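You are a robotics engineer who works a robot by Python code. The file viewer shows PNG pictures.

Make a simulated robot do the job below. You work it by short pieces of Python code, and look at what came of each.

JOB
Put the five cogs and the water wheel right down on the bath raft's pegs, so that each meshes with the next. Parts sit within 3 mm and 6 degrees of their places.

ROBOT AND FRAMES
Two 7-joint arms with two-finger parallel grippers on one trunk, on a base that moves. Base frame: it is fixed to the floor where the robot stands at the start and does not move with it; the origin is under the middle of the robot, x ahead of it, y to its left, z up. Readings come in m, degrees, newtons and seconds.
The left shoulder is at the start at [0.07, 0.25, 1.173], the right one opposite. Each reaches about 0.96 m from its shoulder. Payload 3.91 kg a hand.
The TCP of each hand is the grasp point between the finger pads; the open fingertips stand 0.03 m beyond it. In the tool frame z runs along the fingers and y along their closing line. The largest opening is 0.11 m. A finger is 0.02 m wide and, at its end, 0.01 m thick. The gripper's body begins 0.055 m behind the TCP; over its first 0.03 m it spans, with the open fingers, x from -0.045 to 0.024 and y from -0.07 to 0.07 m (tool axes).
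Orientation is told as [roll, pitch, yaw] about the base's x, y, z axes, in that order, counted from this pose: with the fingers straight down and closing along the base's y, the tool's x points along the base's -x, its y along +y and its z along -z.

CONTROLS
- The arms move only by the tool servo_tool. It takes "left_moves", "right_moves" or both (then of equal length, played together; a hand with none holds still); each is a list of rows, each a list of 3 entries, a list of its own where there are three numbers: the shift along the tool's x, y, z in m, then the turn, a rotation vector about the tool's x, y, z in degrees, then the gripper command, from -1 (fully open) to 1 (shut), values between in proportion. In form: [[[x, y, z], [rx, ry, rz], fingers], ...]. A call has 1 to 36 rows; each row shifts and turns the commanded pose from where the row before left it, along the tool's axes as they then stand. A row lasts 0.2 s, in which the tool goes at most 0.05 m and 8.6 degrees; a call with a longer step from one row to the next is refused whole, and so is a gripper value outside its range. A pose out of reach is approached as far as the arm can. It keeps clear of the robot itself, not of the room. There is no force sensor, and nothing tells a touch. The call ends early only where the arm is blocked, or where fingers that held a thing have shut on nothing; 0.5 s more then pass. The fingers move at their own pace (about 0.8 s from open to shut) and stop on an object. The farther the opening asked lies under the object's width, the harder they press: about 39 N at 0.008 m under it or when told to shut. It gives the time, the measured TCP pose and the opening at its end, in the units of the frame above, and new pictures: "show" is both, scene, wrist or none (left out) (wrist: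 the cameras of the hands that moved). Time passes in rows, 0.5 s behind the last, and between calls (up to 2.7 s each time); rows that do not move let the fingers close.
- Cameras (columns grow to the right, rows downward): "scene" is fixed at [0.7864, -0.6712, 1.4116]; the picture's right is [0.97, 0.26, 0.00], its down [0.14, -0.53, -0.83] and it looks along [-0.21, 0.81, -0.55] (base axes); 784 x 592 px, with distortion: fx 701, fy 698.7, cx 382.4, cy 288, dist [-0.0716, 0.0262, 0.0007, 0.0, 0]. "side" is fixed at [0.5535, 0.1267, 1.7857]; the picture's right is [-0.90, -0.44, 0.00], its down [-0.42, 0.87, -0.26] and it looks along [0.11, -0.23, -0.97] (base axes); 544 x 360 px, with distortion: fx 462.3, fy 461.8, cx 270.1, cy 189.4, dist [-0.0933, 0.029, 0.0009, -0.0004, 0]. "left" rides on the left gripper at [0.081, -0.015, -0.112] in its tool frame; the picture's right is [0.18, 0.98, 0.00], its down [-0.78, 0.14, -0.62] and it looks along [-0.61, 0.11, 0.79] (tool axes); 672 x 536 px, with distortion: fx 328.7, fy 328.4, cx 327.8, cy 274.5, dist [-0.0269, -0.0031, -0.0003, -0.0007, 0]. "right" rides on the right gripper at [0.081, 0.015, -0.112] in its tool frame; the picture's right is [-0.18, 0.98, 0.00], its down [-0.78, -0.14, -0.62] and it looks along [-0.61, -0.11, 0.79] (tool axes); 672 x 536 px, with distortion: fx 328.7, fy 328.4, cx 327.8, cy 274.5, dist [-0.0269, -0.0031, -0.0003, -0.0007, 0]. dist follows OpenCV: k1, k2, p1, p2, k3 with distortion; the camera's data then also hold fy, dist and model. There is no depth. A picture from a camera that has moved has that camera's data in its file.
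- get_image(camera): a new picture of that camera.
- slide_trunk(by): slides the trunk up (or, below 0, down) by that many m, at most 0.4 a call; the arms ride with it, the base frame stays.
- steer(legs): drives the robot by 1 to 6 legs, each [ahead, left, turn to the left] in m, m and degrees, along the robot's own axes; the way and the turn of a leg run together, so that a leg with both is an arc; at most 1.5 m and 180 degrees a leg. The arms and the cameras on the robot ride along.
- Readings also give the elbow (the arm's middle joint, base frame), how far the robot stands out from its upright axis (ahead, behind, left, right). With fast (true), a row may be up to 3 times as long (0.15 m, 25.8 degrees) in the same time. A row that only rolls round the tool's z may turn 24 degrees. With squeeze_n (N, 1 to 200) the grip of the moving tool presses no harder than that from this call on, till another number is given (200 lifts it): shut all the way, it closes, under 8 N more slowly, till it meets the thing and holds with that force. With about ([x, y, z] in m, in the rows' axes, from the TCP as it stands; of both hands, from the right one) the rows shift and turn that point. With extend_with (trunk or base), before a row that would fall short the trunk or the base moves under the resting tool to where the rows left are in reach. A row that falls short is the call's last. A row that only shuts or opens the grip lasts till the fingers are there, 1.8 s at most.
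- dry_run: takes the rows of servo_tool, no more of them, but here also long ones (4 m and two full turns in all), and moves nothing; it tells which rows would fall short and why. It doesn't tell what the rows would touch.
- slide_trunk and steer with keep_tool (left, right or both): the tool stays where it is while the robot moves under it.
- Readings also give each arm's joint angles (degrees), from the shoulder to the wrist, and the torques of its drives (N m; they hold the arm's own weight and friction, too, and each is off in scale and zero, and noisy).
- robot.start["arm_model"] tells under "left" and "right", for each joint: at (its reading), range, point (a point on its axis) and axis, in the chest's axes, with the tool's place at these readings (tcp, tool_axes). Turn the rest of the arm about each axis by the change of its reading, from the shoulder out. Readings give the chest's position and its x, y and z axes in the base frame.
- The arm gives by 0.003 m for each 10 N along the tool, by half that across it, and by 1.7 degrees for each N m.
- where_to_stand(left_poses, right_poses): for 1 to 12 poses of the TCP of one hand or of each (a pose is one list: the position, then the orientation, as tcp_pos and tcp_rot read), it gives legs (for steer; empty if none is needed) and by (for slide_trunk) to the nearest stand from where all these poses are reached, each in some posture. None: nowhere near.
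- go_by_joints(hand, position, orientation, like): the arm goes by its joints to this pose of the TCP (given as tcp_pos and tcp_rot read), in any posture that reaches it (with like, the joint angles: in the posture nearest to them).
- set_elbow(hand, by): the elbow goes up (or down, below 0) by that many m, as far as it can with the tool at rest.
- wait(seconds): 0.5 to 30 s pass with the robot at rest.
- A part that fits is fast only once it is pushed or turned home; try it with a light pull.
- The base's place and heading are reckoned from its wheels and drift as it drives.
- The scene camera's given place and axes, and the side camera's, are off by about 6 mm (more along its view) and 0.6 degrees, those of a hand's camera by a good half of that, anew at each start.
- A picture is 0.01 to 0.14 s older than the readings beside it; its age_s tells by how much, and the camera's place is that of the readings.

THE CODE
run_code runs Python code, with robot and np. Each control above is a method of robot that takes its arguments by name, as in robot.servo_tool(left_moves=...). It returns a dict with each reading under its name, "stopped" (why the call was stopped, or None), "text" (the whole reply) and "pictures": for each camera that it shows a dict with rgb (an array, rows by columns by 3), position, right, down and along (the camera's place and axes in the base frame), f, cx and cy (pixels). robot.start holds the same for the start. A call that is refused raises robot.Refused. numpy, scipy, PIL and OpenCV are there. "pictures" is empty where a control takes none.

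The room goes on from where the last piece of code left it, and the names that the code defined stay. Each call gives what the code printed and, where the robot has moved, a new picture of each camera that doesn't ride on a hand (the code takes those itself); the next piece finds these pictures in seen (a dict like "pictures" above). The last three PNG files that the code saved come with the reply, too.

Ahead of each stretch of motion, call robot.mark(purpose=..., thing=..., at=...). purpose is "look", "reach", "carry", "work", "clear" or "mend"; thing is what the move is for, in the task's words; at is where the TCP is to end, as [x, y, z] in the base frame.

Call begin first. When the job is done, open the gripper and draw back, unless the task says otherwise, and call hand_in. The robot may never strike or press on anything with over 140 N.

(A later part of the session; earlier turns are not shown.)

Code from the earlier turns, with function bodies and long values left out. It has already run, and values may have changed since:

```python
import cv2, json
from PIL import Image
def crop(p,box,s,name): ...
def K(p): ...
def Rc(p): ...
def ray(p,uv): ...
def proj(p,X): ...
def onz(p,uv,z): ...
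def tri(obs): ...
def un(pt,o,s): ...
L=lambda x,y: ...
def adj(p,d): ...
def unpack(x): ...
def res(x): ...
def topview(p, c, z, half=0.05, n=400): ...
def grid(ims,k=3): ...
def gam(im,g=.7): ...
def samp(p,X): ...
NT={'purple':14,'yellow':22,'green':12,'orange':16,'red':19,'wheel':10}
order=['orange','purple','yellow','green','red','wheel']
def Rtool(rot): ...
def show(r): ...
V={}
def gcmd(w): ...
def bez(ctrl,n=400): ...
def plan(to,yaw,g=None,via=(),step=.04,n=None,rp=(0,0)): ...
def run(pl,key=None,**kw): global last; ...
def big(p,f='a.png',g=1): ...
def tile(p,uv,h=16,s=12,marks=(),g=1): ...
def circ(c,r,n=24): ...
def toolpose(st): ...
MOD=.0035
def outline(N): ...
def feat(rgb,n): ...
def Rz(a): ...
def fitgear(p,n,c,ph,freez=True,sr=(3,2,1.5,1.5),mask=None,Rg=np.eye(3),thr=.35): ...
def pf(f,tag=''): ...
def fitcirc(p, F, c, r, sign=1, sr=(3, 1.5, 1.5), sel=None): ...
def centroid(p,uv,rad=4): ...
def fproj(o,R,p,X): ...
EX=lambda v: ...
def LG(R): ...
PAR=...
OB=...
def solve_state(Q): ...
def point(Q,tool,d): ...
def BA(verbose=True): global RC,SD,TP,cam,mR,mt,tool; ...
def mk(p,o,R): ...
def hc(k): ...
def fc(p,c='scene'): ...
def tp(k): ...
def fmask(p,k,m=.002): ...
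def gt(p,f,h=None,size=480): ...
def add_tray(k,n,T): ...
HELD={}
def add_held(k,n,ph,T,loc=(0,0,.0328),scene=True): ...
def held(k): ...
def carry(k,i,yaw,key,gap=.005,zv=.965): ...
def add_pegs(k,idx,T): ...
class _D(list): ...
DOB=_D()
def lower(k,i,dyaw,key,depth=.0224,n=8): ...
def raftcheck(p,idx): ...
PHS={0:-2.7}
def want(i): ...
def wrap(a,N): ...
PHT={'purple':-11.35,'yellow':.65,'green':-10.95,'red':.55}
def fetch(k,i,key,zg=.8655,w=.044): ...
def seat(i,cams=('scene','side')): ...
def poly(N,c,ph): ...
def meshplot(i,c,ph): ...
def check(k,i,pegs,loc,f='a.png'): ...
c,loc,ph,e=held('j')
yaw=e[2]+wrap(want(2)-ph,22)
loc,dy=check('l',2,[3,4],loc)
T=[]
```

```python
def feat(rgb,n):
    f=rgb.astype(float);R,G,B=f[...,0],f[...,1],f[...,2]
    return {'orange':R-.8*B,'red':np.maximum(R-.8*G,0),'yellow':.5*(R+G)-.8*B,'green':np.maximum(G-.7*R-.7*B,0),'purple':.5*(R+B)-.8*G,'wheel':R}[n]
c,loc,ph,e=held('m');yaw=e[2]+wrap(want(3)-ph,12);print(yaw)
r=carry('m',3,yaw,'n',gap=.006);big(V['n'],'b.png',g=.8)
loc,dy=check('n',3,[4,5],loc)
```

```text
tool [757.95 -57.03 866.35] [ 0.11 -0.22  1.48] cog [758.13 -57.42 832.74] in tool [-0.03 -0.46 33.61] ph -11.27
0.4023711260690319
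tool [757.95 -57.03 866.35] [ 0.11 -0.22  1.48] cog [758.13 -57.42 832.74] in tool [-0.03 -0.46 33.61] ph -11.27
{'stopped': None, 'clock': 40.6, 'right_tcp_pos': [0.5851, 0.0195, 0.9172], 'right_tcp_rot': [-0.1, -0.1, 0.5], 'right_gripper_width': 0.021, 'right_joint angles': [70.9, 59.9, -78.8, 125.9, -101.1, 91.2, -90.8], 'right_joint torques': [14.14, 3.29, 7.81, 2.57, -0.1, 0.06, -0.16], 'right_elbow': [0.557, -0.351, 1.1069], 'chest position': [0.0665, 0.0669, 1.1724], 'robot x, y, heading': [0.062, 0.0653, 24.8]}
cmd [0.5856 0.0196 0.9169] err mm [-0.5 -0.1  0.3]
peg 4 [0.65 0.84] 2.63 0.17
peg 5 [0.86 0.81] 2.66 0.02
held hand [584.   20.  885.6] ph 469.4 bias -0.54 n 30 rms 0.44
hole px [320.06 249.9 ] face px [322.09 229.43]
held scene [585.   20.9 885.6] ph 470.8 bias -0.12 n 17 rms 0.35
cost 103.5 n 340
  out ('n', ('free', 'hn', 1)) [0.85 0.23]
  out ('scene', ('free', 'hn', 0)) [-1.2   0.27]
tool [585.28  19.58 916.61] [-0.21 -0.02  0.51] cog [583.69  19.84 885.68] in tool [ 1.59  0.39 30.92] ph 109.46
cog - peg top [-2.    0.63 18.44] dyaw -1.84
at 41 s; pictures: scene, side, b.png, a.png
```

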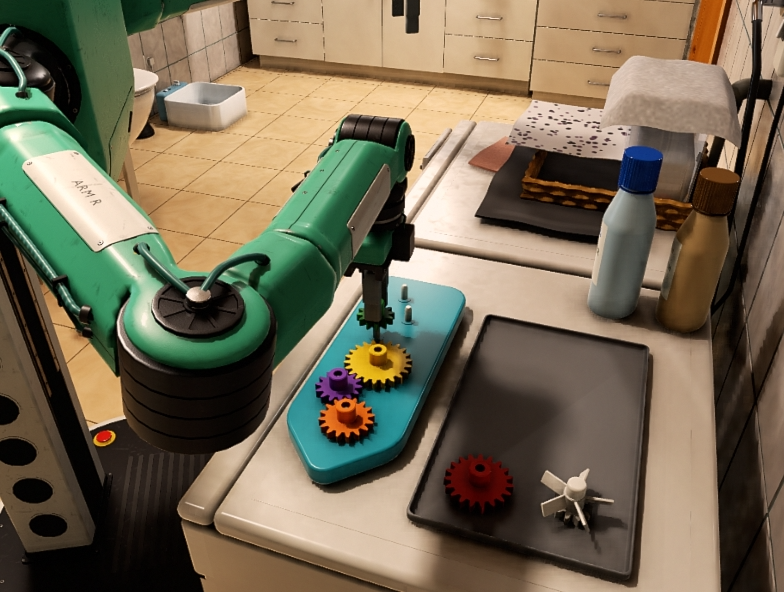

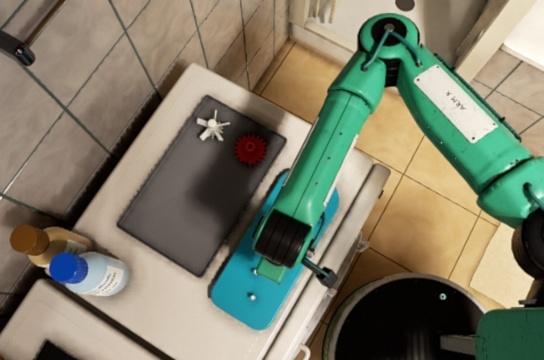

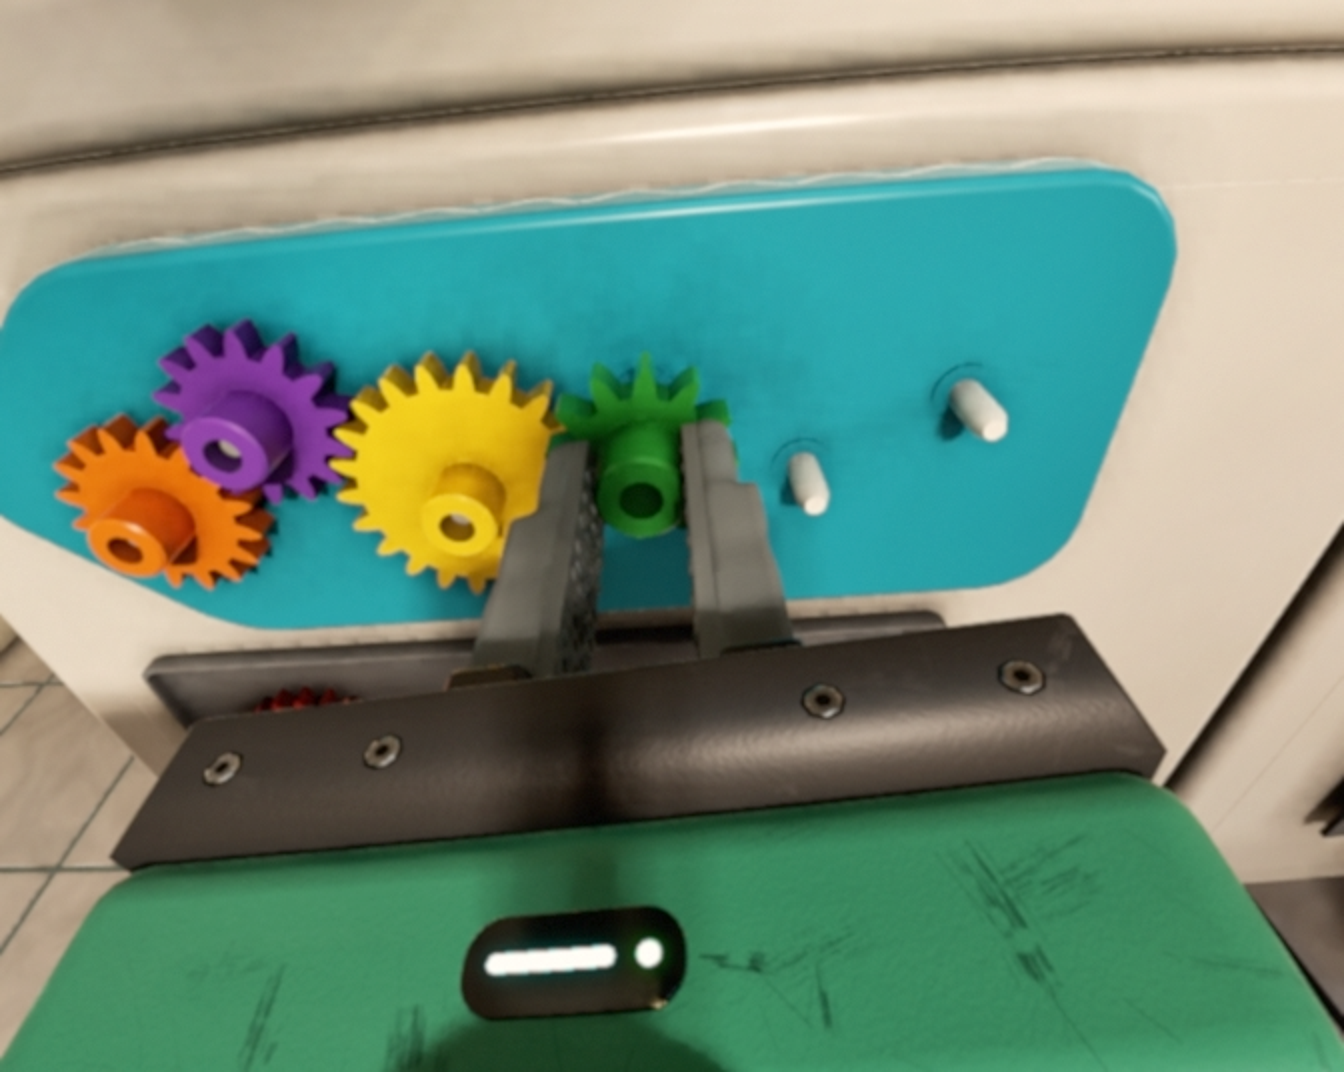

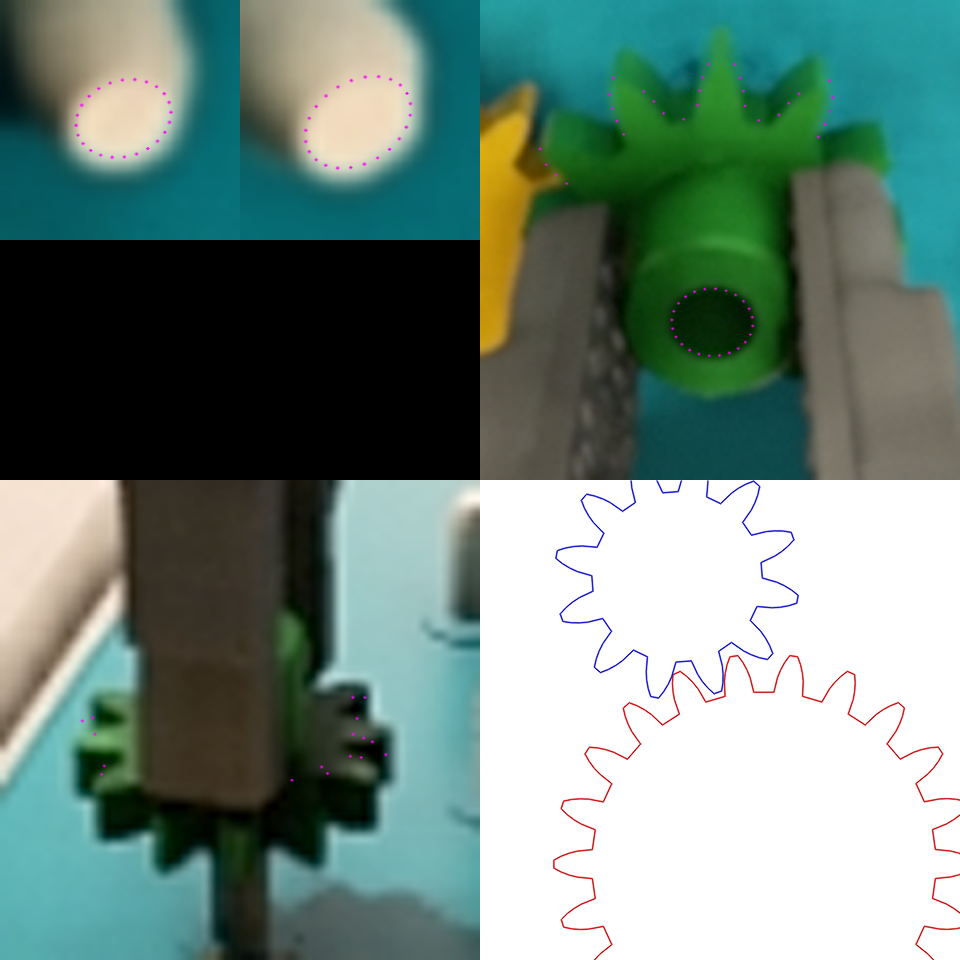

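```python
def drop(key):
    OB[:]=[o for o in OB if not(o[1][0]=='free' and o[1][1]==key)];DOB[:]=[o for o in DOB if not(o[1][0]=='free' and o[1][1]==key)]
def same_hold(k,k0):
    key='h'+k;drop(key);HELD[k]=HELD[k0];f=HELD[k0]['f'];h=HELD[k0]['h'];PAR.setdefault('t'+k,np.zeros(6))
    t,R=tp(k);t0,R0_=tool[k0];PAR[key]=(t+R@R0_.T@(PAR['h'+k0]*1e-3-t0))*1e3
    OB.extend([(k,('free',key,0),f['uv'],.3),(k,('free',key,1),h['uv'],.25)])
    list.append(DOB,(k,('free',key,0),np.linalg.norm(PAR['h'+k0]*1e-3-cam[k0][0])-.0006,.0003))
def add_seated(k,i,T=None):
    n=order[i];key='s%d'%i;PAR.setdefault(key,(point(PAR,tool,('peg',i))-[0,0,.0116])*1e3);PAR.setdefault('t'+k,np.zeros(6));p=hc(k)
    t,R=tp(k);c=t+R@[0,0,.033];m=fmask(p,k)
    if k in HELD:
        rr=(NT[HELD[k]['n']]+2)*MOD/2+.001;m+=[cv2.convexHull(proj(p,np.vstack([circ(c,rr),circ(c-[0,0,.01],rr)])).astype(np.float32))]
    f=fitgear(p,n,PAR[key]*1e-3,PHS[i],True,(3.5,2,1.5,1.5),m);pf(f,k+' seated '+n);OB.append((k,('free',key,0),f['uv'],.3))
    if T is not None: T.append(gt(p,f))
    return f
T=[];same_hold('n','m')
for k,i in [('k',0),('k',1),('l',0),('l',1),('n',0),('n',1),('n',2)]: add_seated(k,i,T if k=='n' else None)
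s=fc(V['n']['scene'])
for i in range(3):
    f=fitgear(s,order[i],PAR['s%d'%i]*1e-3,PHS[i],False,(1.5,1.2,1,1));pf(f,'scene');OB.append(('scene',('free','s%d'%i,0),f['uv'],.2))
BA(False);c,loc,ph,e=held('n');dy=wrap(want(3)-ph,12);print('cog - peg top',((c-point(PAR,tool,('peg',3)))*1e3).round(2),dy)
for i in range(3): print(i,(PAR['s%d'%i]-point(PAR,tool,('peg',i))*1e3).round(2))
s=fc(V['n']['scene']);A,_=outline(12);T.append(gt(s,dict(uv=proj(s,c),pts=proj(s,A@Rz(ph).T+c))))
Image.fromarray(grid(T,2)).save('a.png')
```

```text
k seated orange [ 595.7 -141.7  852.4] ph -2.7 bias 0.54 n 142 rms 0.24
k seated purple [571. -93. 853.] ph 9.1 bias 0.30 n 98 rms 0.12
l seated orange [ 595.5 -141.6  853.1] ph -2.7 bias 0.56 n 130 rms 0.27
l seated purple [570.9 -93.  853.4] ph 9.1 bias 0.31 n 102 rms 0.27
n seated orange [ 596.  -141.9  853.3] ph -2.7 bias 0.51 n 124 rms 0.19
n seated purple [571.8 -94.2 852.5] ph 9.0 bias 0.41 n 113 rms 0.22
n seated yellow [605.  -39.2 853.4] ph 0.0 bias 0.46 n 130 rms 0.25
scene [ 594.1 -139.3  855.6] ph -2.7 bias 0.18 n 141 rms 0.11
scene [570.  -91.8 855.6] ph 9.0 bias 0.09 n 110 rms 0.22
scene [603.3 -38.4 855.6] ph 0.0 bias 0.16 n 180 rms 0.23
cost 85.9 n 349
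tool [584.95  19.38 916.74] [-0.13 -0.05  0.48] cog [584.7   18.97 883.69] in tool [ 0.28 -0.34 33.04] ph -12.29
cog - peg top [-1.02 -0.27 16.43] -0.08577121072778482
0 [  0.06   0.48 -11.51]
1 [ -0.06   0.68 -11.48]
2 [  0.27  -0.19 -11.56]
at 41 s; pictures: a.png
```

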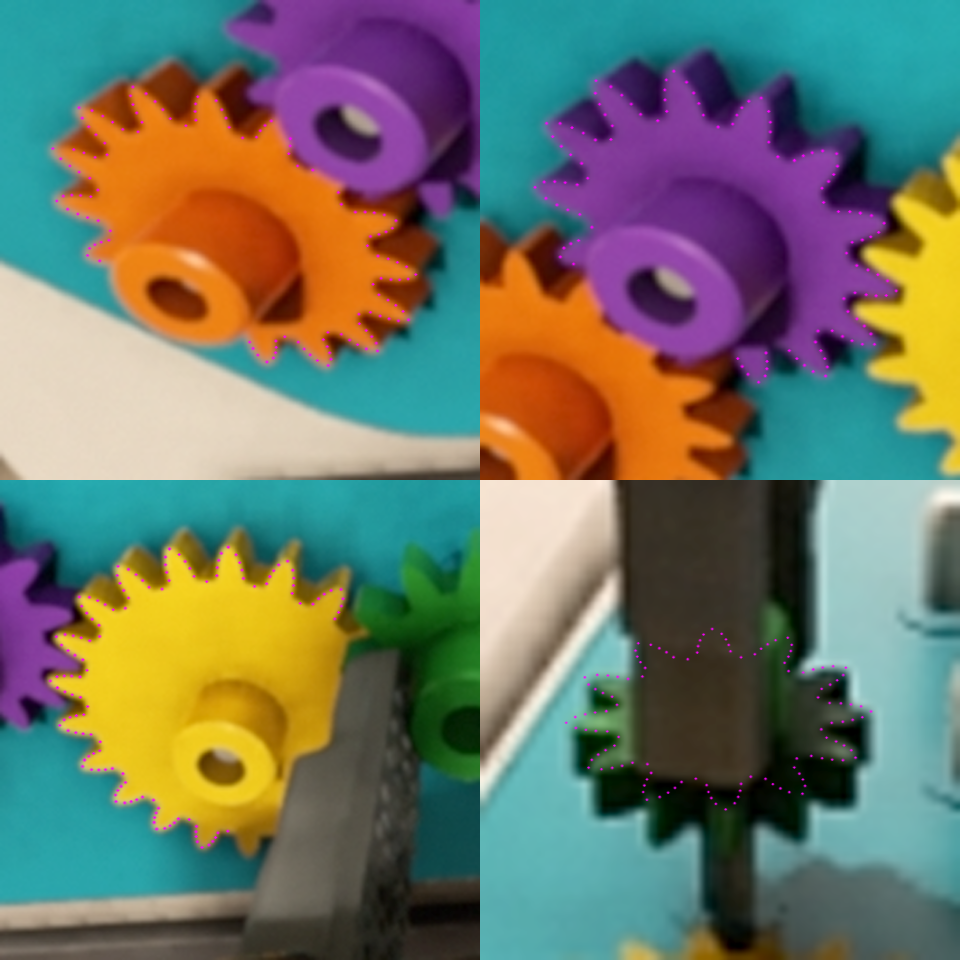

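```python
PAR['hn'][0]+=.2
r=lower('n',3,dy,'o',depth=.0219)
T=[];add_pegs('o',[4,5],T);same_hold('o','m')
for i in(1,2): add_seated('o',i,T)
BA(False);c,loc,ph,e=held('o');print('cog - peg top',((c-point(PAR,tool,('peg',3)))*1e3).round(2),wrap(want(3)-ph,12));big(V['o'],'b.png',.8)
```

```text
tool [584.95  19.38 916.74] [-0.13 -0.05  0.48] cog [584.9   18.97 883.69] in tool [ 0.08 -0.34 33.04] ph -12.29
move [  0.85   0.2  -28.33]
{'stopped': None, 'clock': 42.3, 'right_tcp_pos': [0.5866, 0.0189, 0.8891], 'right_tcp_rot': [-0.1, -0.2, 0.4], 'right_gripper_width': 0.021, 'right_joint angles': [68.2, 59.5, -80.2, 124.6, -104.4, 88.7, -91.3], 'right_joint torques': [13.08, 3.23, 6.8, 2.99, 0.02, -0.03, -0.08], 'right_elbow': [0.5552, -0.3528, 1.0938], 'chest position': [0.0663, 0.0669, 1.1725], 'robot x, y, heading': [0.062, 0.0653, 24.8]}
cmd [0.5858 0.0196 0.8884] err mm [ 0.8 -0.7  0.7]
peg 4 [-0.57  1.15] 2.73 0.22
peg 5 [-0.88  1.25] 3.0 0.17
o seated purple [571.7 -94.9 853. ] ph 8.8 bias 0.43 n 112 rms 0.26
o seated yellow [604.9 -39.8 854.1] ph -0.0 bias 0.46 n 127 rms 0.25
cost 87.7 n 365
tool [586.27  19.31 888.9 ] [-0.12 -0.17  0.44] cog [586.1   18.89 855.78] in tool [ 0.26 -0.35 33.12] ph -12.32
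cog - peg top [  0.37  -0.34 -11.5 ] -0.06672993656763992
at 42 s; pictures: scene, side, b.png
```

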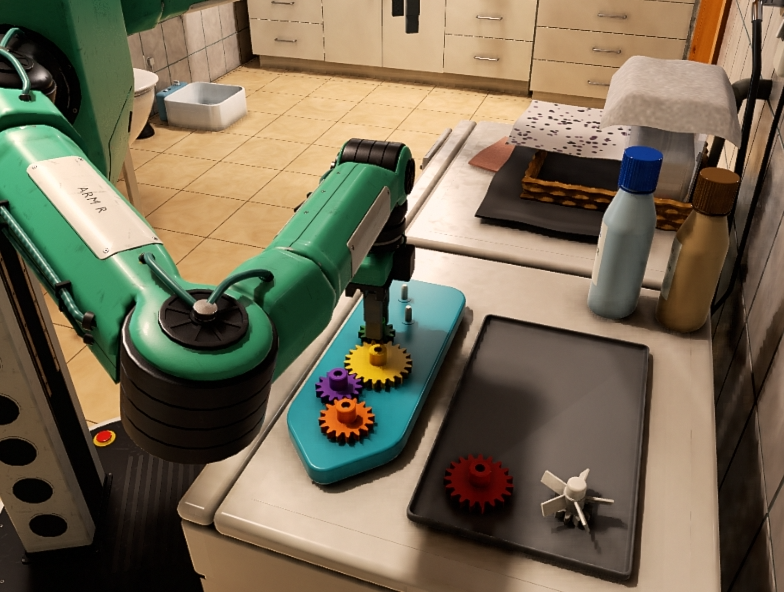

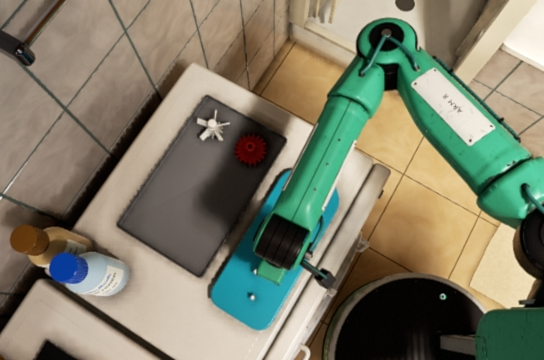

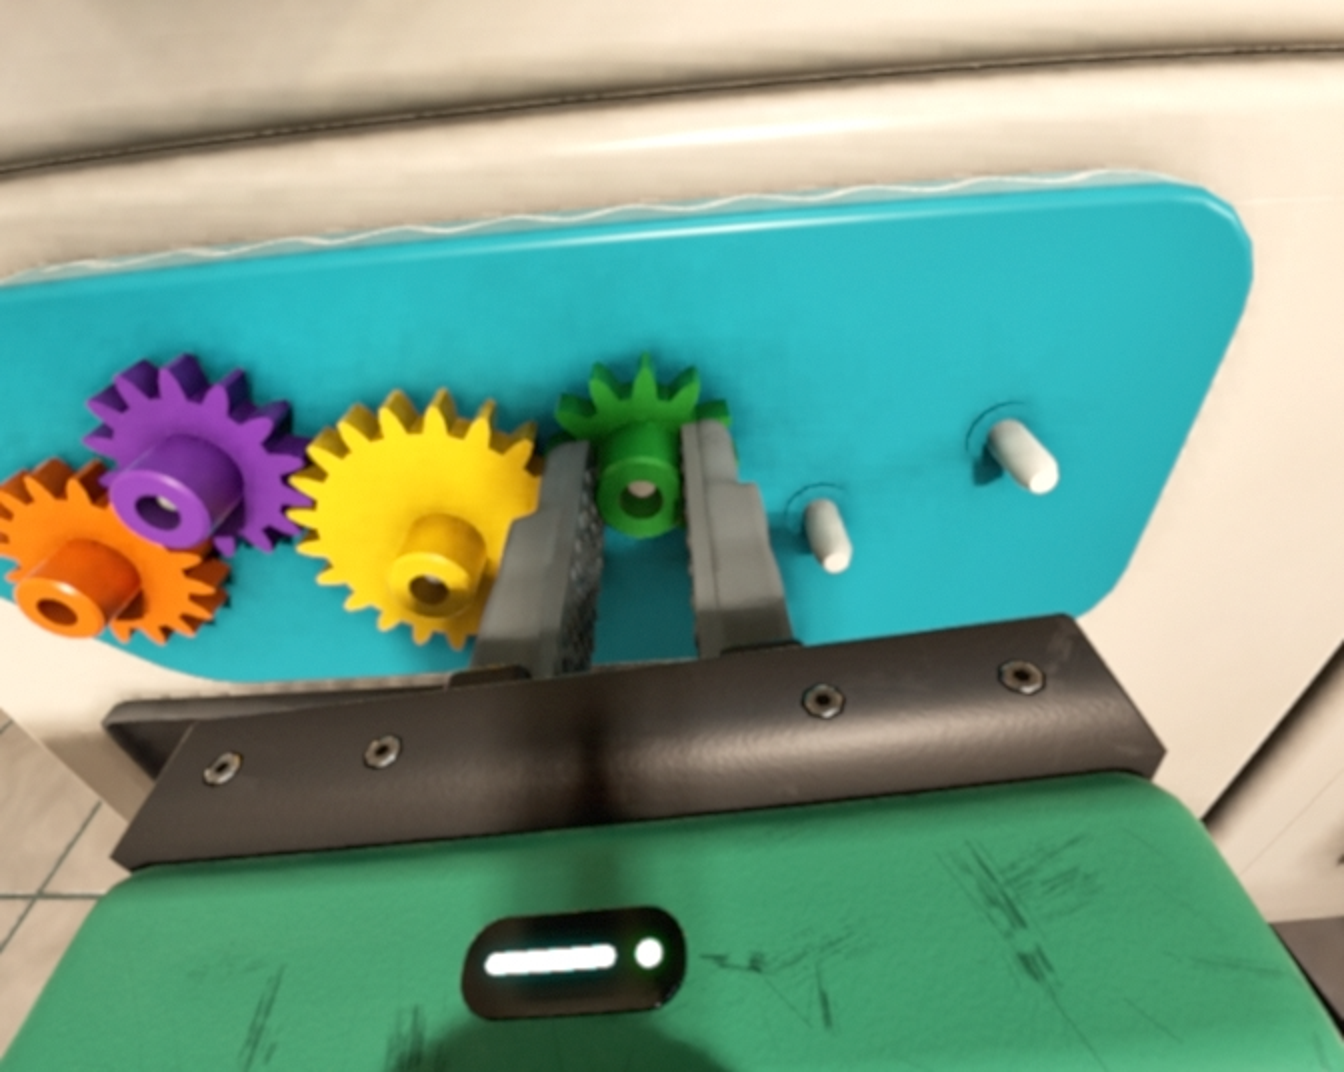

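```python
PHS[3]=-12.3
r=fetch('o',4,'p',w=.038);big(V['p'],g=.8)
T=[];add_held('p','red',PHT['red'],T);BA(False);held('p');Image.fromarray(grid(T)).save('b.png')
print(seat(3,('side',)),seat(2,('side',)))
```

```text
pick yaw -1.9794849374600716
{'stopped': None, 'clock': 46.9, 'right_tcp_pos': [0.747, -0.1721, 0.8643], 'right_tcp_rot': [0.1, 0.3, -1.9], 'right_gripper_width': 0.0196, 'right_joint angles': [66.8, 75.6, -79.3, 99.7, -97.5, 79.2, -129.1], 'right_joint torques': [12.73, 5.55, 9.38, 2.16, -0.01, 0.26, -0.12], 'right_elbow': [0.4899, -0.4333, 1.1281], 'chest position': [0.0666, 0.0652, 1.1708], 'robot x, y, heading': [0.062, 0.0653, 24.8]}
cmd [ 0.7477 -0.1719  0.8655] err mm [-0.7 -0.2 -1.2]
held hand [ 748.1 -172.7  831.1] ph -0.3 bias 0.32 n 113 rms 0.12
hole px [320.19 253.03] face px [320.67 232.42]
held scene [ 746.5 -170.8  831.1] ph -0.4 bias 0.14 n 128 rms 0.17
cost 88.5 n 375
tool [ 746.66 -172.12  864.12] [ 0.1   0.25 -1.9 ] cog [ 746.63 -172.42  832.97] in tool [-0.11 -0.35 31.16] ph -0.31
seat green side [586.5  19.6 855.3] ph -13.3 bias 0.51 n 81 rms 0.33
seat yellow side [603.5 -38.3 855.3] ph 0.0 bias 0.25 n 215 rms 0.18
-13.307656268258501 0.009842019982200524
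at 47 s; pictures: scene, side, a.png, b.png
```

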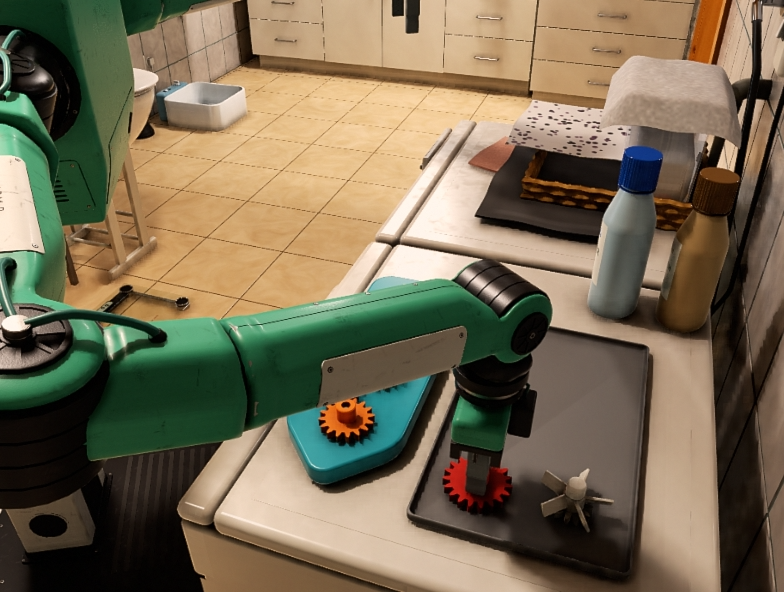

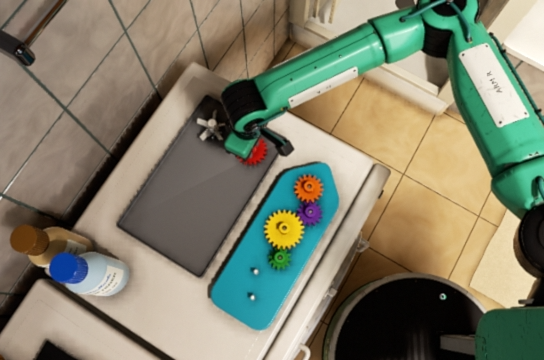

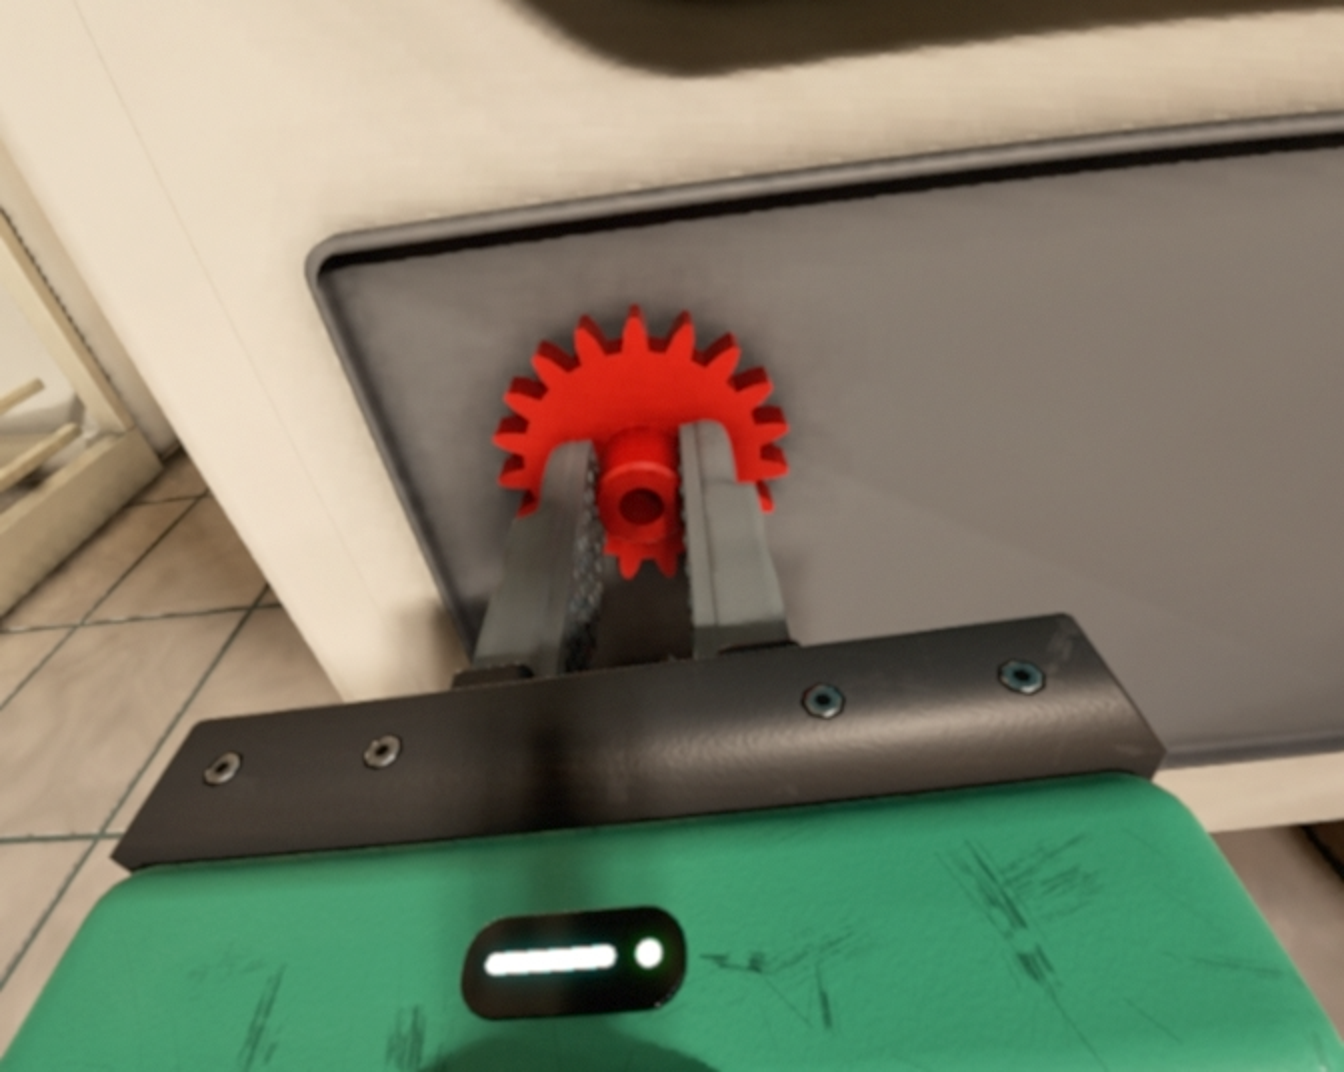

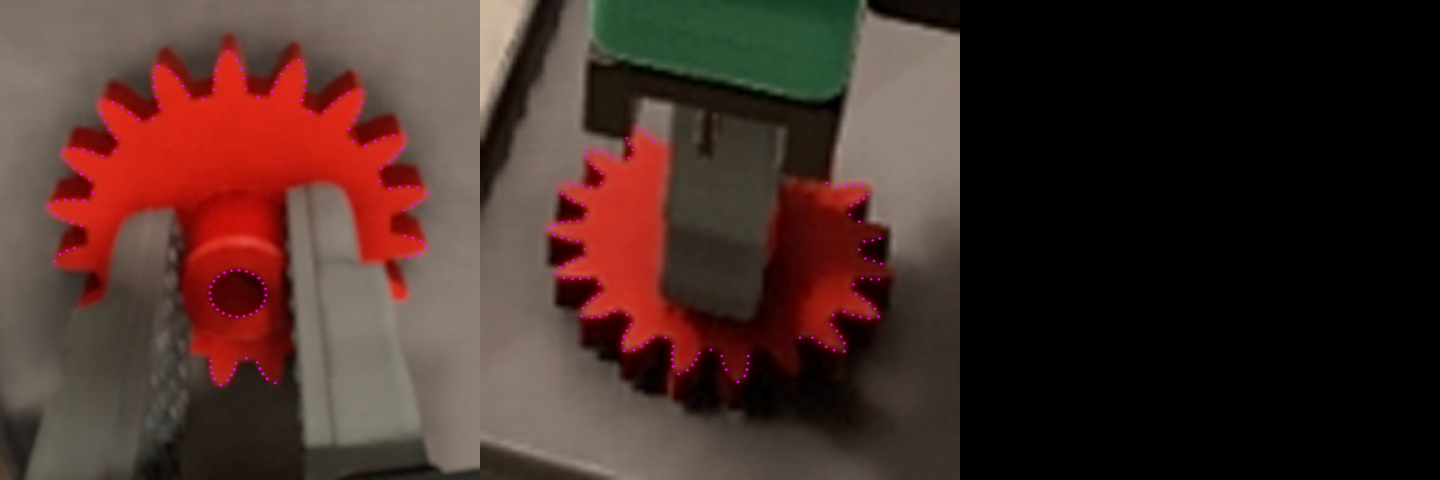

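```python
PHS[3]=-12.5
c,loc,ph,e=held('p');yaw=e[2]+wrap(want(4)-ph,19);print(yaw)
r=carry('p',4,yaw,'q',gap=.006);big(V['q'],'b.png',g=.8)
T=[];add_pegs('q',[5],T);same_hold('q','p')
for i in(1,2): add_seated('q',i,T)
BA(False);c,loc,ph,e=held('q');print('cog - peg top',((c-point(PAR,tool,('peg',4)))*1e3).round(2),wrap(want(4)-ph,19))
s=fc(V['q']['scene']);A,_=outline(19);T.append(gt(s,dict(uv=proj(s,c),pts=proj(s,A@Rz(ph).T+c))))
add_seated('q',3,T);OB.pop();T.append(meshplot(4,c,ph))
Image.fromarray(grid(T,3)).save('a.png')
```

```text
tool [ 746.66 -172.12  864.12] [ 0.1   0.25 -1.9 ] cog [ 746.63 -172.42  832.97] in tool [-0.11 -0.35 31.16] ph -0.31
1.065309789790148
tool [ 746.66 -172.12  864.12] [ 0.1   0.25 -1.9 ] cog [ 746.63 -172.42  832.97] in tool [-0.11 -0.35 31.16] ph -0.31
{'stopped': None, 'clock': 49.7, 'right_tcp_pos': [0.6195, 0.0654, 0.9149], 'right_tcp_rot': [0.2, 0.2, 1.1], 'right_gripper_width': 0.0195, 'right_joint angles': [72.3, 52.2, -78.8, 116.9, -100.8, 92.0, -92.9], 'right_joint torques': [16.57, 1.84, 8.53, 1.94, -0.03, 0.12, -0.23], 'right_elbow': [0.5846, -0.306, 1.0979], 'chest position': [0.0653, 0.0671, 1.1713], 'robot x, y, heading': [0.062, 0.0653, 24.8]}
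cmd [0.6171 0.0643 0.9144] err mm [2.4 1.1 0.5]
peg 5 [-0.76  1.11] 2.81 0.19
q seated purple [571.2 -95.  853.1] ph 9.0 bias 0.44 n 76 rms 0.20
q seated yellow [604.9 -40.6 853.2] ph -0.0 bias 0.55 n 219 rms 0.28
cost 91.5 n 389
tool [619.23  65.75 914.63] [0.15 0.26 1.05] cog [618.89  65.53 883.96] in tool [ 0.2  -0.29 30.67] ph 2.61
cog - peg top [ 1.57  1.59 16.66] 0.005378463321889626
q seated green [588.5  16.3 847.4] ph -12.2 bias 0.74 n 61 rms 0.38
at 50 s; pictures: scene, side, b.png, a.png
```

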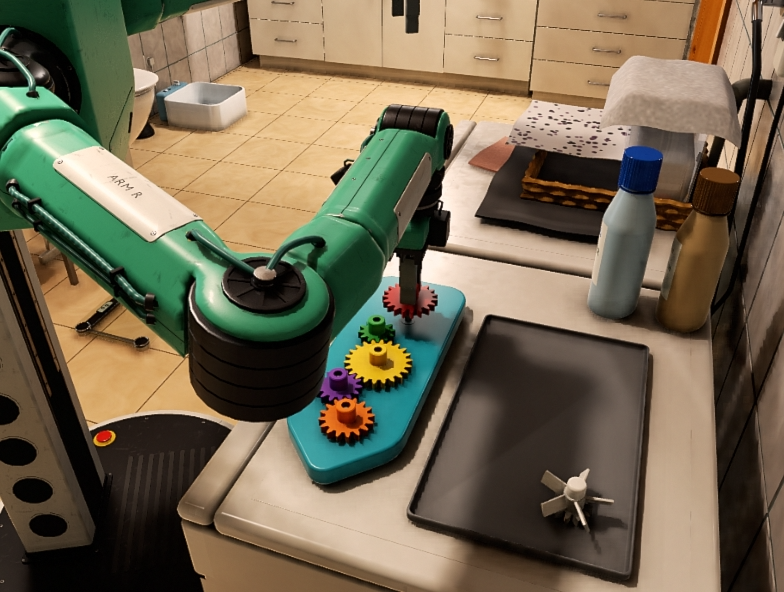

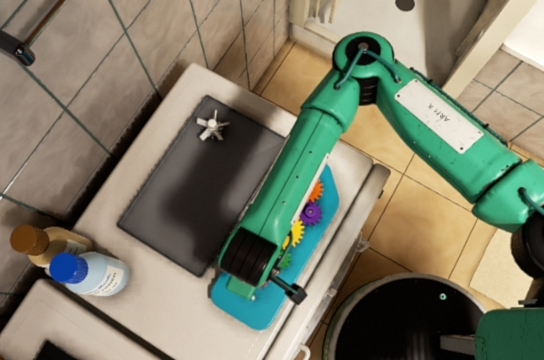

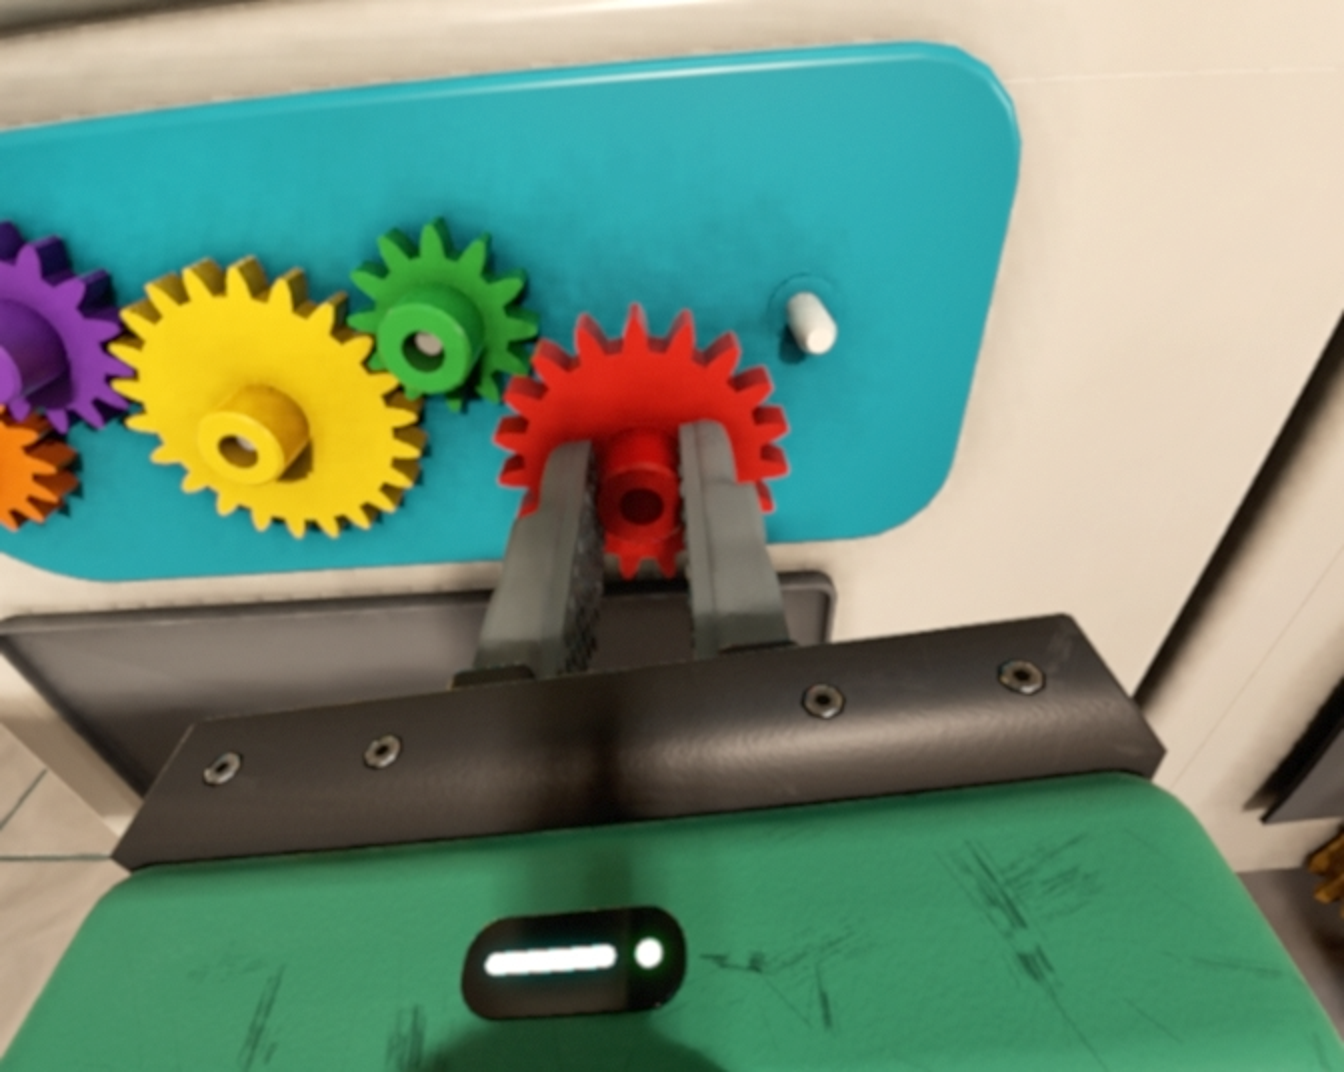

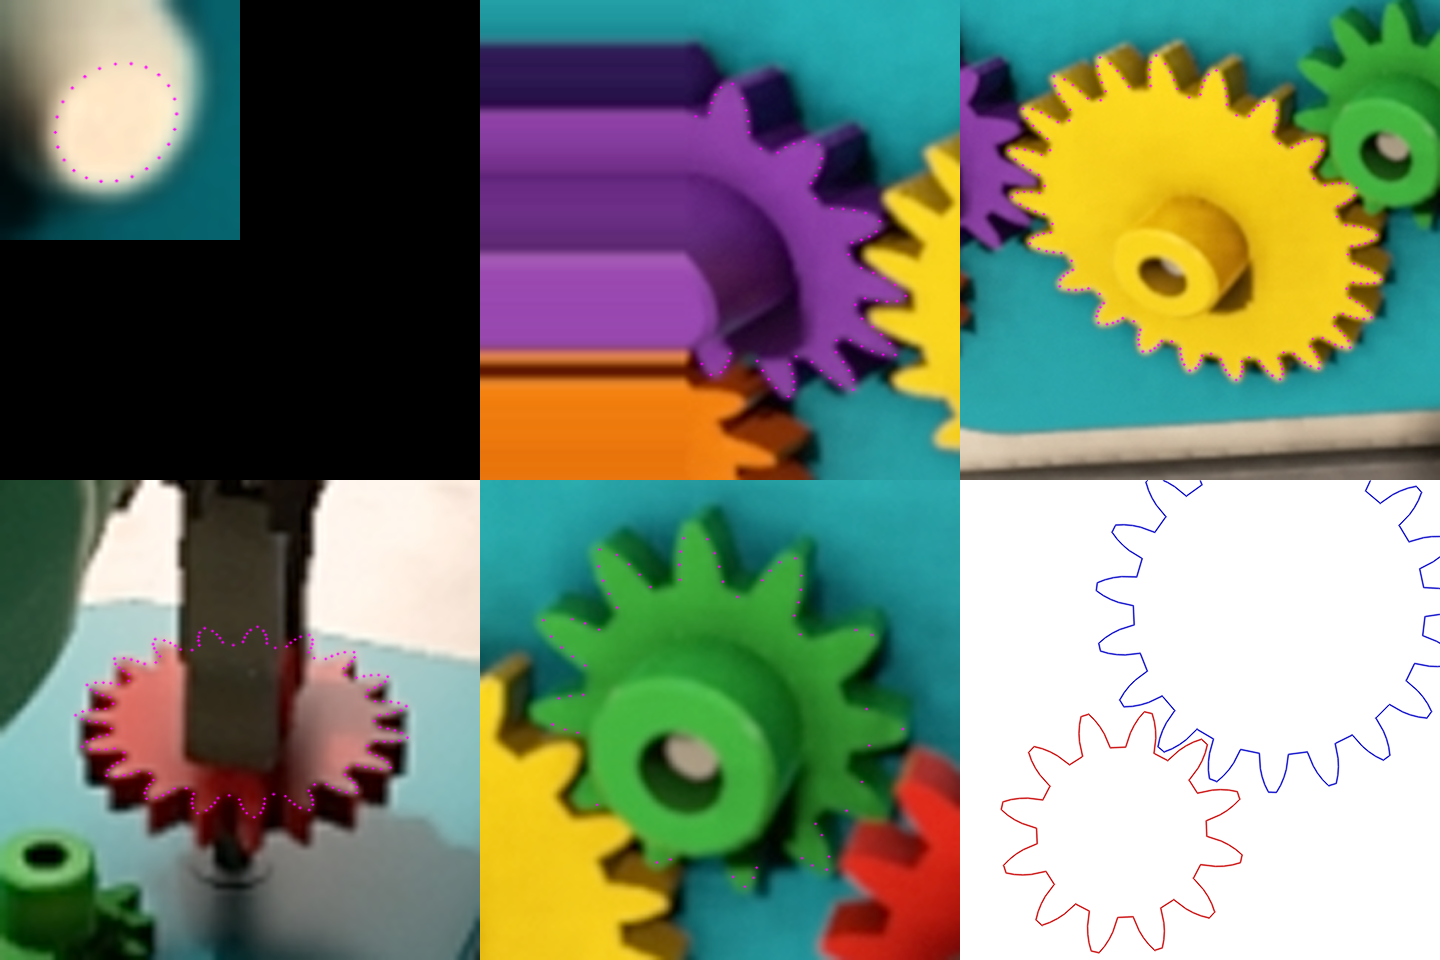

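```python
del PAR['s3']
r=lower('q',4,-.1,'r',depth=.0219)
T=[];add_pegs('r',[5],T);same_hold('r','p');add_seated('r',2,T)
BA(False);c,loc,ph,e=held('r');print('cog - peg top',((c-point(PAR,tool,('peg',4)))*1e3).round(2),wrap(want(4)-ph,19));big(V['r'],'b.png',.8)
W=point(PAR,tool,('wtop',));print(W)
Image.fromarray(np.hstack([tile(hc('d'),(92,247),90,4,g=.7),tile(hc('c'),(137,215),90,4,g=.7)])).save('a.png')
```

```text
tool [619.23  65.75 914.63] [0.15 0.26 1.05] cog [618.89  65.53 883.96] in tool [ 0.2  -0.29 30.67] ph 2.61
move [ -1.71  -1.52 -28.56]
{'stopped': None, 'clock': 51.4, 'right_tcp_pos': [0.6156, 0.0638, 0.8871], 'right_tcp_rot': [-0.3, -0.3, 1.2], 'right_gripper_width': 0.0195, 'right_joint angles': [69.9, 52.2, -80.3, 116.7, -104.3, 89.9, -92.8], 'right_joint torques': [14.75, 1.96, 7.23, 2.22, 0.0, -0.03, -0.24], 'right_elbow': [0.5803, -0.3089, 1.0863], 'chest position': [0.0651, 0.0672, 1.1714], 'robot x, y, heading': [0.062, 0.0653, 24.8]}
cmd [0.6175 0.0642 0.8861] err mm [-1.9 -0.4  1. ]
peg 5 [-0.29 -2.12] 2.77 0.04
r seated yellow [603.4 -40.  854.3] ph 0.1 bias 0.51 n 215 rms 0.36
cost 95.0 n 401
tool [616.49  63.98 887.04] [-0.25 -0.24  1.14] cog [616.37  63.61 856.3 ] in tool [ 0.25 -0.23 30.74] ph 2.64
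cog - peg top [ -0.92  -0.35 -10.98] -0.01046461010953692
[ 0.84381878 -0.18045367  0.86334055]
at 51 s; pictures: scene, side, b.png, a.png
```

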